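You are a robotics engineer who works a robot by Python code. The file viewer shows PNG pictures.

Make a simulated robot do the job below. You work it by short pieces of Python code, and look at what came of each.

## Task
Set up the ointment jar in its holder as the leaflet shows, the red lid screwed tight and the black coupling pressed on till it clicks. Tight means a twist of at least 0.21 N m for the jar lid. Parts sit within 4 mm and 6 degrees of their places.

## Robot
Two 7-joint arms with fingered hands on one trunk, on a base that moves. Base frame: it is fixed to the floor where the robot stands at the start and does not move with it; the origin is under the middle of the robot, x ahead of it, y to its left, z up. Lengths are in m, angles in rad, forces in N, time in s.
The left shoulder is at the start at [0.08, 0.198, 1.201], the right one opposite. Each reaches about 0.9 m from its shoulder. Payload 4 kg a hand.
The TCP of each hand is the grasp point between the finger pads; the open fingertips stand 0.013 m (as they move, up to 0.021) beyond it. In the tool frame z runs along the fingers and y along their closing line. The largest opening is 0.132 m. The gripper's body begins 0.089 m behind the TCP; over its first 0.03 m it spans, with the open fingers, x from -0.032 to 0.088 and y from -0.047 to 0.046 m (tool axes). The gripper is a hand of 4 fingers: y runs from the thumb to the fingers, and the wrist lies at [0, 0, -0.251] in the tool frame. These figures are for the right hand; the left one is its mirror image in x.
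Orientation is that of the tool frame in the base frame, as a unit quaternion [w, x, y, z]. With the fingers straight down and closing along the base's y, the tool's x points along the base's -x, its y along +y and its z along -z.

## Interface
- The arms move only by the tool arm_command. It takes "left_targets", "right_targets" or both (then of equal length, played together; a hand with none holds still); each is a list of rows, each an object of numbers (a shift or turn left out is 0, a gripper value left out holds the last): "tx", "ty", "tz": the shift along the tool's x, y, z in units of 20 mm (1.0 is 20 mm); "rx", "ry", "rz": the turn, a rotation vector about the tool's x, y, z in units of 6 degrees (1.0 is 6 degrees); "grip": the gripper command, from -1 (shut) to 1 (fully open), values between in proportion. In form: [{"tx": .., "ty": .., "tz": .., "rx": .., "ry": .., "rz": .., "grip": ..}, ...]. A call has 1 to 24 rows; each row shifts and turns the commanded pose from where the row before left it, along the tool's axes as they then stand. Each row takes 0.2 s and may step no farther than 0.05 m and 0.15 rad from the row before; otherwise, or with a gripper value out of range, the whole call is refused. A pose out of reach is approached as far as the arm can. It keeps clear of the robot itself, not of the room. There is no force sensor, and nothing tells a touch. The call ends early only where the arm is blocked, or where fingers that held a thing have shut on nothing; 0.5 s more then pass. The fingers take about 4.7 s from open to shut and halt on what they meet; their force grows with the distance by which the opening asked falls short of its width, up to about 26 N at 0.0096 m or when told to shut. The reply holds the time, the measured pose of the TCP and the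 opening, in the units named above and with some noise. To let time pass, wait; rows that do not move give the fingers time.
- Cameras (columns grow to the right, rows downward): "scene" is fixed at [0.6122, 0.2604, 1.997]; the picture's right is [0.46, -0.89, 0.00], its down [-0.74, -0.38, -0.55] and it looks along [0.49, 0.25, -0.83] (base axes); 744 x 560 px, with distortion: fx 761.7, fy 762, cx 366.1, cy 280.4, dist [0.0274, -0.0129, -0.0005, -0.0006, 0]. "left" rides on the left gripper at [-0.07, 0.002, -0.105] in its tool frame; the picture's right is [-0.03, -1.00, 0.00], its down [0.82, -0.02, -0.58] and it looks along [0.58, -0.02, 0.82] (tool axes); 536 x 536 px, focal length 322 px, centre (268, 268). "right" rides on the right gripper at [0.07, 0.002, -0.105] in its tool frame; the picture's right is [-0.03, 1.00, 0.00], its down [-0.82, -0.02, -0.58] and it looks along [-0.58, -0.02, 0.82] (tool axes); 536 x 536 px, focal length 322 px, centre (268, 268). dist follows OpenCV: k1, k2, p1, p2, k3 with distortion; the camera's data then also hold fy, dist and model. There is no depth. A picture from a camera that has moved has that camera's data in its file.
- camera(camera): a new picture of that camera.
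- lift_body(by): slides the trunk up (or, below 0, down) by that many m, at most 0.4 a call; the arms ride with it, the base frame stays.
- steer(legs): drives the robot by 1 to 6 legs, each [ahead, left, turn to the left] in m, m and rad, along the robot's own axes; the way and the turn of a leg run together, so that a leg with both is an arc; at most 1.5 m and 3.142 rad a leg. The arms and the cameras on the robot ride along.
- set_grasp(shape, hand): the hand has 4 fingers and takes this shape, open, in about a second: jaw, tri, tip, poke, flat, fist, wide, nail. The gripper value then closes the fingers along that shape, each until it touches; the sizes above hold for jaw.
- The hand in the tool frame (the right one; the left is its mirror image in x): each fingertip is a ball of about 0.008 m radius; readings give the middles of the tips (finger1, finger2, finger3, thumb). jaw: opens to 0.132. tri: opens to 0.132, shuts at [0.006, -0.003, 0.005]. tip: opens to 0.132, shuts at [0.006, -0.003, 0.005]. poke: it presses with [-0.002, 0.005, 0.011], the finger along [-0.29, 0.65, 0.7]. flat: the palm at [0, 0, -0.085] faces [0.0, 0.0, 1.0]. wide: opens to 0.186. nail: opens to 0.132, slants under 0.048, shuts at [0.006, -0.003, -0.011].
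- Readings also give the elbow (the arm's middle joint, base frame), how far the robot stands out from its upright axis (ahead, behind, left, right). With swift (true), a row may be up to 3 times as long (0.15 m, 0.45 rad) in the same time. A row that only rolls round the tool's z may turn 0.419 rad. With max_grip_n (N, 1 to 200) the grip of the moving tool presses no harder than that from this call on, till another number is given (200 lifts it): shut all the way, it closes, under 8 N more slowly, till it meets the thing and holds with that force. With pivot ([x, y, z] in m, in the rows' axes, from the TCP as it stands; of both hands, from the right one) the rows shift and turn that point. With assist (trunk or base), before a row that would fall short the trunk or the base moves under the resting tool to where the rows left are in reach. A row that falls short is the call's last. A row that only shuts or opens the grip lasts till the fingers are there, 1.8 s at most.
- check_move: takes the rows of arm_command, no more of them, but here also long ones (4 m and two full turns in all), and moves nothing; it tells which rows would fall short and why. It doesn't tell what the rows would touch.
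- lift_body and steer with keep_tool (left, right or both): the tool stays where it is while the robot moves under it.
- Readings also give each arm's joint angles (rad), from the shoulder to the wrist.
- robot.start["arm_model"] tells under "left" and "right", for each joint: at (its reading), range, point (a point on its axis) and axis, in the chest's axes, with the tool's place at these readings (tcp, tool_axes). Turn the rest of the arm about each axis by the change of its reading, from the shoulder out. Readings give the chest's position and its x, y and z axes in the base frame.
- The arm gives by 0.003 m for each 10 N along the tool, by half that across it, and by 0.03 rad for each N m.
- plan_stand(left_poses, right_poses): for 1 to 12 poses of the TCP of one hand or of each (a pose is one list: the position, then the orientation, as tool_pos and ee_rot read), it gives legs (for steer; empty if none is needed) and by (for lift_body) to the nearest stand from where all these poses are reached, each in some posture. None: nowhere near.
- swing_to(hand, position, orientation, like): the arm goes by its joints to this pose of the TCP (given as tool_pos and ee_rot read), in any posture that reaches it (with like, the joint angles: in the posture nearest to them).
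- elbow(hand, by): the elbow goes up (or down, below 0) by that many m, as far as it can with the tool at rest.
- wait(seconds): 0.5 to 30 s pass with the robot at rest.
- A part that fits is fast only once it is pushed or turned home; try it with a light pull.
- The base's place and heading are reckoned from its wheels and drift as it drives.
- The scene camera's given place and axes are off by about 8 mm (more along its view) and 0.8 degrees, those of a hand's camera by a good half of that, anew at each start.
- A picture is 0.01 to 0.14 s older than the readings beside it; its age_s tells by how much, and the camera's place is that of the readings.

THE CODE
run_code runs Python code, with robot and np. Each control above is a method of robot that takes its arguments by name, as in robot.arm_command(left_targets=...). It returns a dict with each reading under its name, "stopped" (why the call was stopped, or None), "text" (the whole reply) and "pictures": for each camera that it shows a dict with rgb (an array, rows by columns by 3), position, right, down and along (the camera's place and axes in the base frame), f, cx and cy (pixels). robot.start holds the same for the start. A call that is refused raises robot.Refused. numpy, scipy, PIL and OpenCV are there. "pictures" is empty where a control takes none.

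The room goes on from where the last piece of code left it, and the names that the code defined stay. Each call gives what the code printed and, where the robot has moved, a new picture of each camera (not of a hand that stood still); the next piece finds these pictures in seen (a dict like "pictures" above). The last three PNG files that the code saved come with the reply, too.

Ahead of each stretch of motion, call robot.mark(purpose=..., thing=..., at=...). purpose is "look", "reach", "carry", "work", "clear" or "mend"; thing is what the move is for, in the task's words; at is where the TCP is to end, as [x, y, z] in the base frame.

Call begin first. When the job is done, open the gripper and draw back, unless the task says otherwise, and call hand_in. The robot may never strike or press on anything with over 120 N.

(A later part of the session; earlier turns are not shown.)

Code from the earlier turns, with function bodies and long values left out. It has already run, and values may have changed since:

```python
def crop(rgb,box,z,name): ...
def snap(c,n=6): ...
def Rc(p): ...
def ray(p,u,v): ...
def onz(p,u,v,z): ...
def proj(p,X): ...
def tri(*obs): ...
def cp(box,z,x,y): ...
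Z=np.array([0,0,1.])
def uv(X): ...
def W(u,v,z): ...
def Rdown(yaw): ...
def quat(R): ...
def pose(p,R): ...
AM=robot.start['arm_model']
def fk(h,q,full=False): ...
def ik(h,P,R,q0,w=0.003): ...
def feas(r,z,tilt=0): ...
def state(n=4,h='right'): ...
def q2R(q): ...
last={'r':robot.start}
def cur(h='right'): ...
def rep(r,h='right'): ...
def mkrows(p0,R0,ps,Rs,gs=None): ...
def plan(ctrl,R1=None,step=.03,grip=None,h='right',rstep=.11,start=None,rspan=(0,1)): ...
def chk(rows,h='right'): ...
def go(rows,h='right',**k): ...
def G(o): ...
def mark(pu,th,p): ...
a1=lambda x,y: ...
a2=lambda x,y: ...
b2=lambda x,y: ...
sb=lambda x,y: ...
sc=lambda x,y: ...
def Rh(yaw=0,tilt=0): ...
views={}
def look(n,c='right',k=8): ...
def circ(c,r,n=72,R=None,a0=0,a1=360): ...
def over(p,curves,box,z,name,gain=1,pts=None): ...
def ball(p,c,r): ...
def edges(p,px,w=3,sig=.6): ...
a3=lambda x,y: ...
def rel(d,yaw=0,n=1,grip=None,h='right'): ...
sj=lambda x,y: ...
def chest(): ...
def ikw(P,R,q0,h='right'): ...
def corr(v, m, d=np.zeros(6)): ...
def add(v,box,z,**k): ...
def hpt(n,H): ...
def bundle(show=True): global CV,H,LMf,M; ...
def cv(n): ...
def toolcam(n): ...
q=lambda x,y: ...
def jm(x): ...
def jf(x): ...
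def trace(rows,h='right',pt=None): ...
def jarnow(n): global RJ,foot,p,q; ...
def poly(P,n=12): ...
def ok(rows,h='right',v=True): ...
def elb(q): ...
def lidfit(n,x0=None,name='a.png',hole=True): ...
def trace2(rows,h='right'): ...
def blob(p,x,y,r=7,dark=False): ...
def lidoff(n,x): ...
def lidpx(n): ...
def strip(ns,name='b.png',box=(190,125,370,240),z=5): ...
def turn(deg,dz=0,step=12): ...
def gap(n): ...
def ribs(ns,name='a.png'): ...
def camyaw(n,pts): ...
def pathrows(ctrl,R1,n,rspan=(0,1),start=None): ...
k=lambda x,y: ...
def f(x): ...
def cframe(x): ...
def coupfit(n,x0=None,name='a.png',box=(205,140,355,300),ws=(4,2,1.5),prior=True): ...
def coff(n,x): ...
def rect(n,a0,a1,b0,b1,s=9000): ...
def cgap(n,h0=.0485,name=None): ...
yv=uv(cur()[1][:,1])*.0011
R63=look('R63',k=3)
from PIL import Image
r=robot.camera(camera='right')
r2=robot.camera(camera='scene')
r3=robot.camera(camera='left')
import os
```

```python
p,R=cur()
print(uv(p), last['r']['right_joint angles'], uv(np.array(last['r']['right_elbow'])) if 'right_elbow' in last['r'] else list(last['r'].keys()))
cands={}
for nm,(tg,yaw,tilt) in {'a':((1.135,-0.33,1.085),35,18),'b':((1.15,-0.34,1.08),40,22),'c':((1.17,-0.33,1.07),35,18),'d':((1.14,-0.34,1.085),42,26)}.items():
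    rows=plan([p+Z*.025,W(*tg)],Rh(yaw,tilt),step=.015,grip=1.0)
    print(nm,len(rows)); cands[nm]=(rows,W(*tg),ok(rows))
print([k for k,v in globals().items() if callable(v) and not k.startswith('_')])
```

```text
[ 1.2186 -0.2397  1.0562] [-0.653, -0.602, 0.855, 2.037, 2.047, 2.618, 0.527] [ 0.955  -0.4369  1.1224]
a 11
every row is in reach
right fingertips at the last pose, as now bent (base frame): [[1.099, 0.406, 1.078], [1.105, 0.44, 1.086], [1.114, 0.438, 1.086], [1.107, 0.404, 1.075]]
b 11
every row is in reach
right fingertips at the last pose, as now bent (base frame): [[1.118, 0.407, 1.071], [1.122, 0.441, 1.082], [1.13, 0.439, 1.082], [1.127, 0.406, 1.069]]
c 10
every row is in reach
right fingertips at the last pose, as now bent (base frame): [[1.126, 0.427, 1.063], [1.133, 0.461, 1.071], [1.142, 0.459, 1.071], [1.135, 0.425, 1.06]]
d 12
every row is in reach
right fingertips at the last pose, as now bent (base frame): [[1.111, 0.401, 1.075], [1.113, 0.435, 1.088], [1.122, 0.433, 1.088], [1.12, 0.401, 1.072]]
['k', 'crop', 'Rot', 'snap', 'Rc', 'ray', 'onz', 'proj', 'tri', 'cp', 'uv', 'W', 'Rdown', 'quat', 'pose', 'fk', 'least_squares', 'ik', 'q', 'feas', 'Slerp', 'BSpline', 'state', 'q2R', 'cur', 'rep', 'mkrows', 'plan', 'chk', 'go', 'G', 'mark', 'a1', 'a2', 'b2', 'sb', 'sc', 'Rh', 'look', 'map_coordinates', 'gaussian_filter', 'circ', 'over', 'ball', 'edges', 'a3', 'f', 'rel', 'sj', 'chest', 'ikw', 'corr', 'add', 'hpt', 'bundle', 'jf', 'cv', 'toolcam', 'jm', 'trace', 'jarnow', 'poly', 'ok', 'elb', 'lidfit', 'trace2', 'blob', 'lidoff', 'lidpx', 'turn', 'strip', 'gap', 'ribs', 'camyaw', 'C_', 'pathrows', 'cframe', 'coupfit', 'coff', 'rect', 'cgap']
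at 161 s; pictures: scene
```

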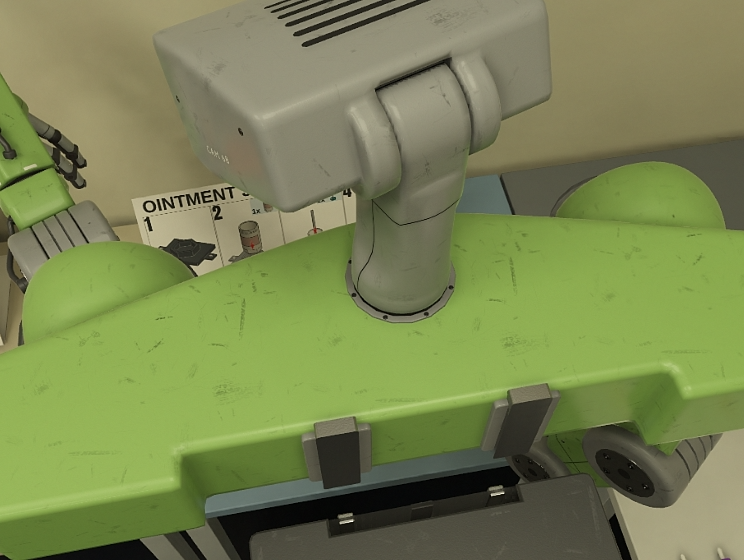

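```python
q0=np.array(last['r']['right_joint angles'])
print('now',elb(q0), AM['right']['range'])
for n_,v_ in views.items():
    if 'q' in v_ and n_.startswith('R'): print(n_,uv(v_['tcp']),np.round(v_['q'],2),elb(np.array(v_['q'])))
for tg,yaw,tilt in [((1.135,-0.33,1.085),35,18),((1.15,-0.34,1.08),40,22),((1.17,-0.33,1.07),35,18),((1.14,-0.34,1.085),42,26),((1.14,-0.28,1.11),42,26),((1.14,-0.30,1.11),50,28),((1.15,-0.31,1.12),50,28)]:
    o=ikw(W(*tg),Rh(yaw,tilt),q0)
    qq=o[0] if isinstance(o,tuple) else o
    print(tg,yaw,tilt,o,elb(qq))
```

```text
now [-0.075 -0.239] [[-1.8675, 1.8675], [-1.15192, 2.16421], [-0.45379, 1.65806], [0.03491, 2.56563], [-2.86234, 2.86234], [-2.86234, 2.86234], [-3.00197, 3.00197]]
R2 [ 1.1885 -0.4141  1.0303] [-0.05 -1.13  1.39  1.75  2.    2.69  0.49] [-0.129 -0.15 ]
R3 [ 1.1806 -0.4147  0.9181] [-0.06 -0.86  0.83  1.84  2.31  2.28  0.8 ] [-0.104 -0.15 ]
R4 [ 1.178  -0.4175  0.9176] [-0.04 -0.86  0.83  1.84  2.32  2.27  0.79] [-0.104 -0.147]
R5 [ 1.2017 -0.2658  0.9776] [-0.6  -0.71  1.09  1.6   2.07  2.62  0.73] [-0.089 -0.239]
R6 [ 1.1899 -0.4014  1.0284] [-0.1  -1.08  1.35  1.75  2.    2.7   0.53] [-0.127 -0.159]
R7 [ 1.0463 -0.3834  0.8817] [-0.54 -0.94  0.24  2.3   2.5   1.95  0.09] [-0.114 -0.243]
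R8 [ 1.0511 -0.3832  0.8804] [-0.5  -0.93  0.25  2.29  2.49  1.96  0.05] [-0.114 -0.234]
R9 [ 1.0511 -0.3832  0.8804] [-0.5  -0.93  0.25  2.29  2.49  1.96  0.05] [-0.114 -0.234]
R10 [ 1.1303 -0.3707  0.9049] [-0.35 -0.76  0.44  2.13  2.31  2.28 -0.3 ] [-0.1   -0.199]
R11 [ 1.2052 -0.2453  0.9407] [-1.53 -0.37  0.76  0.72  0.8   2.52 -0.48] [ 0.012 -0.307]
R12 [ 1.2026 -0.2476  0.9289] [-1.53 -0.33  0.72  0.68  0.81  2.52 -0.44] [ 0.013 -0.3  ]
R13 [ 1.2035 -0.2472  0.9148] [-1.53 -0.26  0.64  0.64  0.84  2.5  -0.37] [ 0.013 -0.289]
R14 [ 1.2034 -0.247   0.9143] [-1.53 -0.26  0.65  0.64  0.85  2.5  -0.37] [ 0.013 -0.29 ]
R15 [ 1.2293 -0.4297  1.0291] [ 0.1  -0.85  1.2   1.74  2.    2.81 -0.68] [-0.093 -0.122]
R16 [ 1.2341 -0.4336  1.0285] [ 0.12 -0.83  1.2   1.73  2.    2.81 -0.68] [-0.09  -0.119]
R17 [ 1.5017 -0.4363  0.9677] [0.04 0.26 0.35 1.33 2.48 2.08 0.7 ] [ 0.073 -0.138]
R18 [ 1.5318 -0.4331  0.9619] [0.03 0.38 0.29 1.21 2.53 1.98 0.76] [ 0.091 -0.139]
R19 [ 1.5318 -0.4332  0.9618] [0.03 0.38 0.29 1.21 2.53 1.98 0.76] [ 0.091 -0.139]
R20 [ 1.5302 -0.4319  0.9784] [0.03 0.37 0.32 1.23 2.5  2.04 0.73] [ 0.09  -0.139]
R21 [ 1.187  -0.2518  1.0627] [-0.79 -0.7   0.94  2.04  1.73  2.83  0.75] [-0.077 -0.269]
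R22 [ 1.1895 -0.2518  1.0563] [-0.78 -0.68  0.89  2.05  1.79  2.77  0.8 ] [-0.076 -0.265]
R23 [ 1.1872 -0.2523  0.9932] [-0.79 -0.62  0.62  2.09  2.11  2.37  1.15] [-0.07  -0.261]
R24 [ 1.1878 -0.2522  0.9883] [-0.78 -0.61  0.61  2.09  2.12  2.36  1.16] [-0.07 -0.26]
R25 [ 1.2006 -0.3655  0.9998] [-0.21 -0.94  1.17  1.76  2.16  2.56 -0.36] [-0.118 -0.179]
R26 [ 1.2709 -0.4619  0.9864] [ 0.15 -0.78  1.35  1.33  2.23  2.45 -1.16] [-0.08  -0.115]
R27 [ 1.446  -0.4861  0.9062] [ 0.13  0.09  0.87  0.66  2.49  1.99 -1.65] [ 0.049 -0.135]
R28 [ 1.445  -0.4876  0.8662] [ 0.13  0.13  0.75  0.65  2.55  1.85 -1.58] [ 0.056 -0.136]
R29 [ 1.4449 -0.4868  0.8674] [ 0.13  0.13  0.75  0.65  2.55  1.85 -1.58] [ 0.056 -0.135]
R30 [ 1.4393 -0.4867  0.884 ] [ 0.13  0.08  0.82  0.68  2.52  1.91 -1.61] [ 0.048 -0.134]
R31 [ 1.2066 -0.2472  1.0283] [-0.64 -0.92  1.6   1.27  2.13  2.54 -2.78] [-0.107 -0.261]
R32 [ 1.2067 -0.2483  1.0027] [-0.65 -0.87  1.47  1.32  2.17  2.48 -2.73] [-0.102 -0.258]
R33 [ 1.2068 -0.2477  0.9617] [-0.65 -0.8   1.32  1.34  2.27  2.34 -2.64] [-0.096 -0.254]
R34 [ 1.2063 -0.2471  0.9556] [-0.64 -0.82  1.33  1.31  2.31  2.29 -2.84] [-0.097 -0.254]
R350 [ 1.2062 -0.2468  0.9525] [-0.64 -0.81  1.32  1.31  2.32  2.28 -2.83] [-0.097 -0.254]
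R351 [ 1.2061 -0.2476  0.952 ] [-0.64 -0.81  1.32  1.31  2.32  2.28 -2.83] [-0.097 -0.253]
R352 [ 1.2062 -0.2475  0.9516] [-0.64 -0.81  1.31  1.31  2.32  2.27 -2.83] [-0.097 -0.253]
R36 [ 1.206  -0.2471  0.9507] [-0.65 -0.61  0.98  1.56  2.16  2.5  -0.96] [-0.076 -0.239]
R37 [ 1.2067 -0.2466  0.9497] [-0.65 -0.36  0.56  1.84  1.95  2.74  1.06] [-0.047 -0.217]
R38 [ 1.2062 -0.2474  0.9479] [-0.65 -0.26  0.36  1.95  1.88  2.82  1.97] [-0.033 -0.207]
R39 [ 1.2062 -0.2478  0.9476] [-0.65 -0.16  0.17  2.06  1.83  2.88  2.86] [-0.021 -0.197]
R40 [ 1.2068 -0.2472  0.945 ] [-0.65 -0.65  1.04  1.48  2.25  2.37 -1.43] [-0.081 -0.243]
R41 [ 1.2064 -0.2472  0.947 ] [-0.65 -0.69  1.1   1.44  2.28  2.32 -1.4 ] [-0.085 -0.246]
R42 [ 1.2055 -0.2491  0.9464] [-0.65 -0.52  0.8   1.65  2.16  2.49  0.16] [-0.066 -0.232]
R43 [ 1.2057 -0.2492  0.9459] [-0.65 -0.4   0.6   1.79  2.07  2.6   1.18] [-0.052 -0.221]
R44 [ 1.2064 -0.247   0.9454] [-0.65 -0.31  0.43  1.9   2.    2.69  1.97] [-0.04  -0.212]
R45 [ 1.2063 -0.2489  0.9439] [-0.65 -0.2   0.24  2.    1.92  2.78  2.85] [-0.026 -0.201]
R46 [ 1.2052 -0.2472  0.9439] [-0.64 -0.57  0.89  1.58  2.22  2.43 -0.74] [-0.072 -0.235]
R47 [ 1.2065 -0.2481  0.9457] [-0.64 -0.57  0.89  1.58  2.21  2.44 -0.74] [-0.072 -0.235]
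R48 [ 1.2061 -0.2478  0.9442] [-0.65 -0.42  0.62  1.76  2.09  2.58  0.64] [-0.054 -0.222]
R49 [ 1.2073 -0.2476  0.9439] [-0.64 -0.35  0.51  1.84  2.05  2.63  1.18] [-0.046 -0.216]
R50 [ 1.207  -0.2473  0.9448] [-0.65 -0.35  0.5   1.85  2.04  2.65  1.25] [-0.045 -0.216]
R51 [ 1.2069 -0.2474  0.9445] [-0.65 -0.34  0.49  1.85  2.03  2.65  1.28] [-0.045 -0.215]
R52 [ 1.5457 -0.5297  0.9155] [0.21 0.42 0.24 1.03 2.72 1.65 0.87] [ 0.107 -0.144]
R53 [ 1.552  -0.5287  0.8751] [0.2  0.49 0.14 0.93 2.78 1.5  0.93] [ 0.118 -0.146]
R54 [ 1.5519 -0.5287  0.8748] [0.2  0.49 0.14 0.93 2.78 1.5  0.93] [ 0.118 -0.146]
R55 [ 1.548  -0.5278  0.8905] [0.2  0.45 0.19 0.99 2.75 1.57 0.9 ] [ 0.112 -0.145]
R56 [ 1.2179 -0.2373  1.047 ] [-0.66 -0.59  0.81  2.04  2.09  2.57  0.57] [-0.074 -0.239]
R57 [ 1.2175 -0.2391  1.0254] [-0.66 -0.56  0.7   2.08  2.17  2.46  0.66] [-0.07  -0.236]
R58 [ 1.2187 -0.2392  1.0191] [-0.65 -0.55  0.66  2.08  2.2   2.43  0.68] [-0.069 -0.234]
R59 [ 1.2177 -0.2385  1.0142] [-0.65 -0.54  0.65  2.09  2.21  2.41  0.7 ] [-0.068 -0.234]
R60 [ 1.2179 -0.2394  1.0118] [-0.65 -0.54  0.63  2.09  2.22  2.4   0.7 ] [-0.068 -0.234]
R61 [ 1.219  -0.2395  1.0568] [-0.65 -0.61  0.86  2.03  2.05  2.61  0.53] [-0.076 -0.239]
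R62 [ 1.2194 -0.2381  1.041 ] [-0.65 -0.57  0.77  2.06  2.1   2.55  0.58] [-0.072 -0.236]
R63 [ 1.2182 -0.2387  1.0401] [-0.65 -0.56  0.76  2.06  2.11  2.54  0.59] [-0.071 -0.236]
R64 [ 1.2186 -0.2397  1.0562] [-0.65 -0.6   0.86  2.04  2.05  2.62  0.53] [-0.075 -0.239]
(1.135, -0.33, 1.085) 35 18 (array([-0.4636, -0.9883,  0.8123,  2.4701,  2.1068,  2.624 ,  0.3689]), np.float64(1.9777078839311155e-05)) [-0.121 -0.23 ]
(1.15, -0.34, 1.08) 40 22 (array([-0.2356, -0.9303,  0.6934,  2.5194,  2.3324,  2.5046,  0.2159]), np.float64(4.2379400003493045e-05)) [-0.117 -0.183]
(1.17, -0.33, 1.07) 35 18 (array([-0.3589, -0.8921,  0.8326,  2.3384,  2.1609,  2.5999,  0.3019]), np.float64(2.0550943761431314e-05)) [-0.114 -0.206]
(1.14, -0.34, 1.085) 42 26 (array([-0.1482, -1.0736,  0.6965,  2.5656,  2.5804,  2.2546,  0.2822]), np.float64(7.949552689715575e-05)) [-0.128 -0.169]
(1.14, -0.28, 1.11) 42 26 (array([-0.6724, -0.8613,  0.7404,  2.5321,  2.1337,  2.5657,  0.4934]), np.float64(2.215763710863835e-05)) [-0.1   -0.262]
(1.14, -0.3, 1.11) 50 28 (array([-0.3601, -0.946 ,  0.7306,  2.5656,  2.4359,  2.4563,  0.2434]), np.float64(5.2761096910749315e-05)) [-0.119 -0.208]
(1.15, -0.31, 1.12) 50 28 (array([-0.2447, -0.9356,  0.8039,  2.5275,  2.3828,  2.5977,  0.063 ]), np.float64(4.6030161270875883e-05)) [-0.118 -0.185]
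at 161 s; pictures: none, as the robot has not moved
```

```python
tg=W(1.145,-0.31,1.10); Rt=Rh(30,22)
qq,e=ikw(tg,Rt,q0); print(qq,e,elb(qq))
p,R=cur()
rows=plan([p+Z*.03,tg],Rt,step=.013,grip=1.0); print(len(rows))
if e<1e-3 and elb(qq)[1]<-0.22 and ok(rows):
    mark('clear','black coupling',tg)
    r=go(rows); print(r['stopped'], r['right_opening'])
    P=look('R65'); Image.fromarray(np.clip(P['rgb'],0,255).astype(np.uint8)).resize((1072,1072),Image.LANCZOS).save('a.png')
```

```text
[-0.623  -0.9181  0.7947  2.491   2.0115  2.6301  0.5599] 1.5137337928848327e-05 [-0.108 -0.257]
12
every row is in reach
right fingertips at the last pose, as now bent (base frame): [[1.093, 0.429, 1.091], [1.103, 0.462, 1.102], [1.111, 0.458, 1.102], [1.102, 0.426, 1.089]]
t 164.2 stop None uvz [ 1.1441 -0.3098  1.0995] ypr [ 29.97 -22.59   0.26] open 0.1315 q [-0.628, -0.96, 0.792, 2.505, 2.091, 2.531, 0.648] chest [0.8471, 0.352, 1.4134]
None 0.1315
R65 cam in tool [ 0.0698 -0.0012 -0.1044] [-0.5764 -0.0173  0.817 ]
at 164 s; pictures: scene, right, a.png
```

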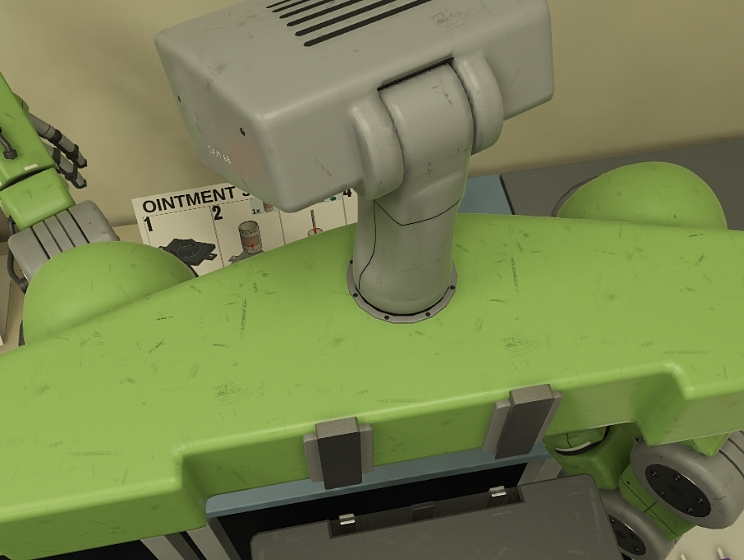

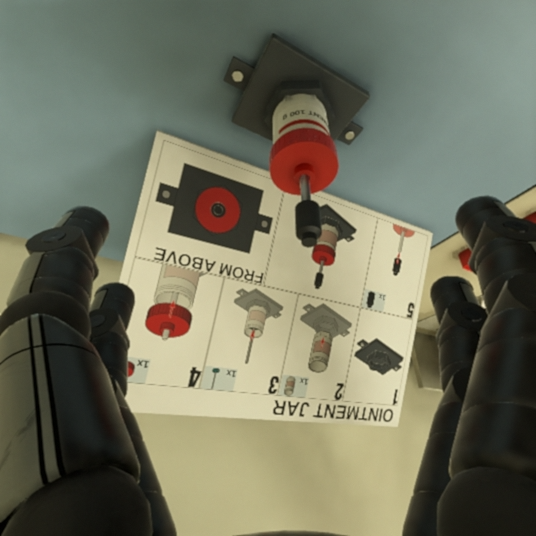

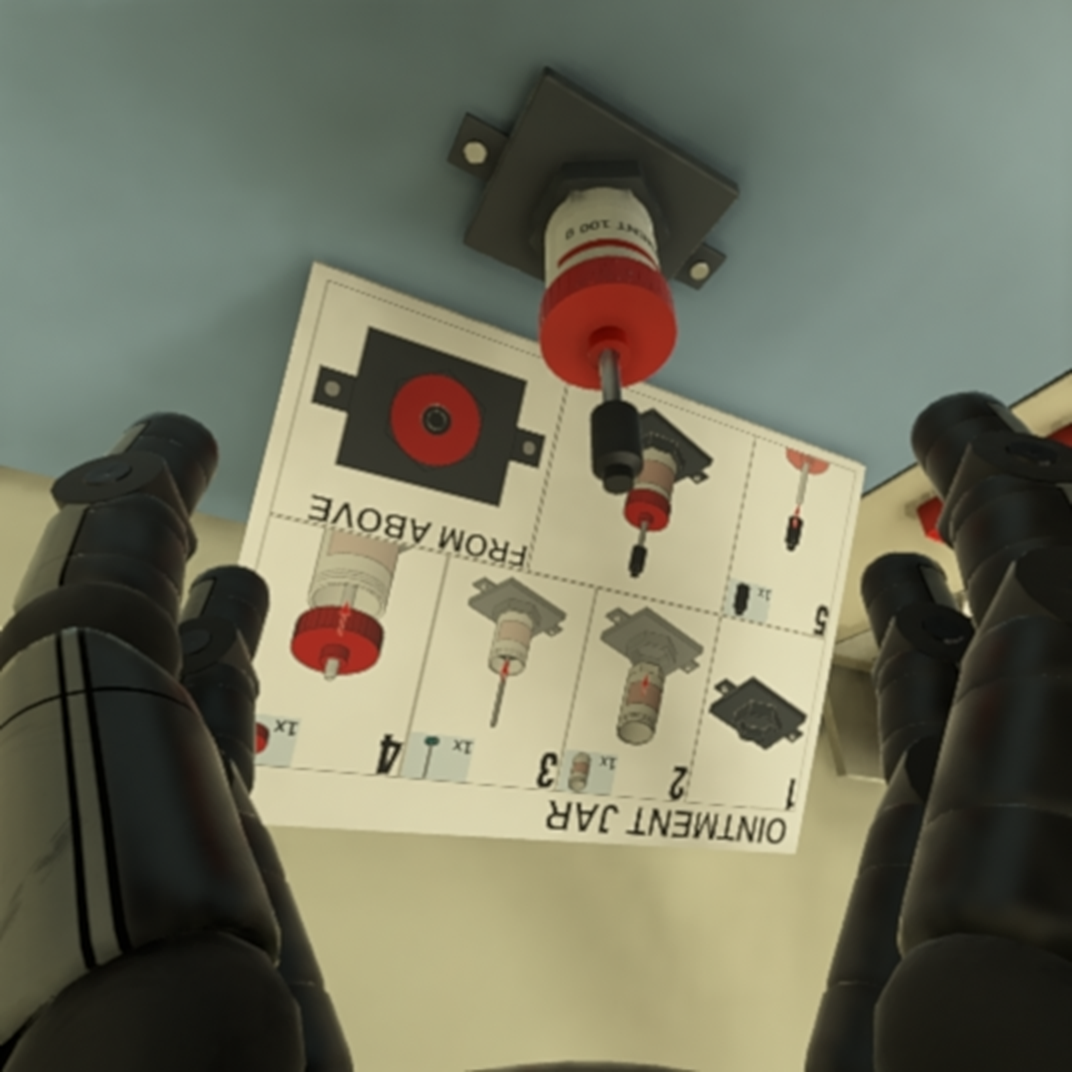

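Request:
hand_in()

```text
Handed in.
```

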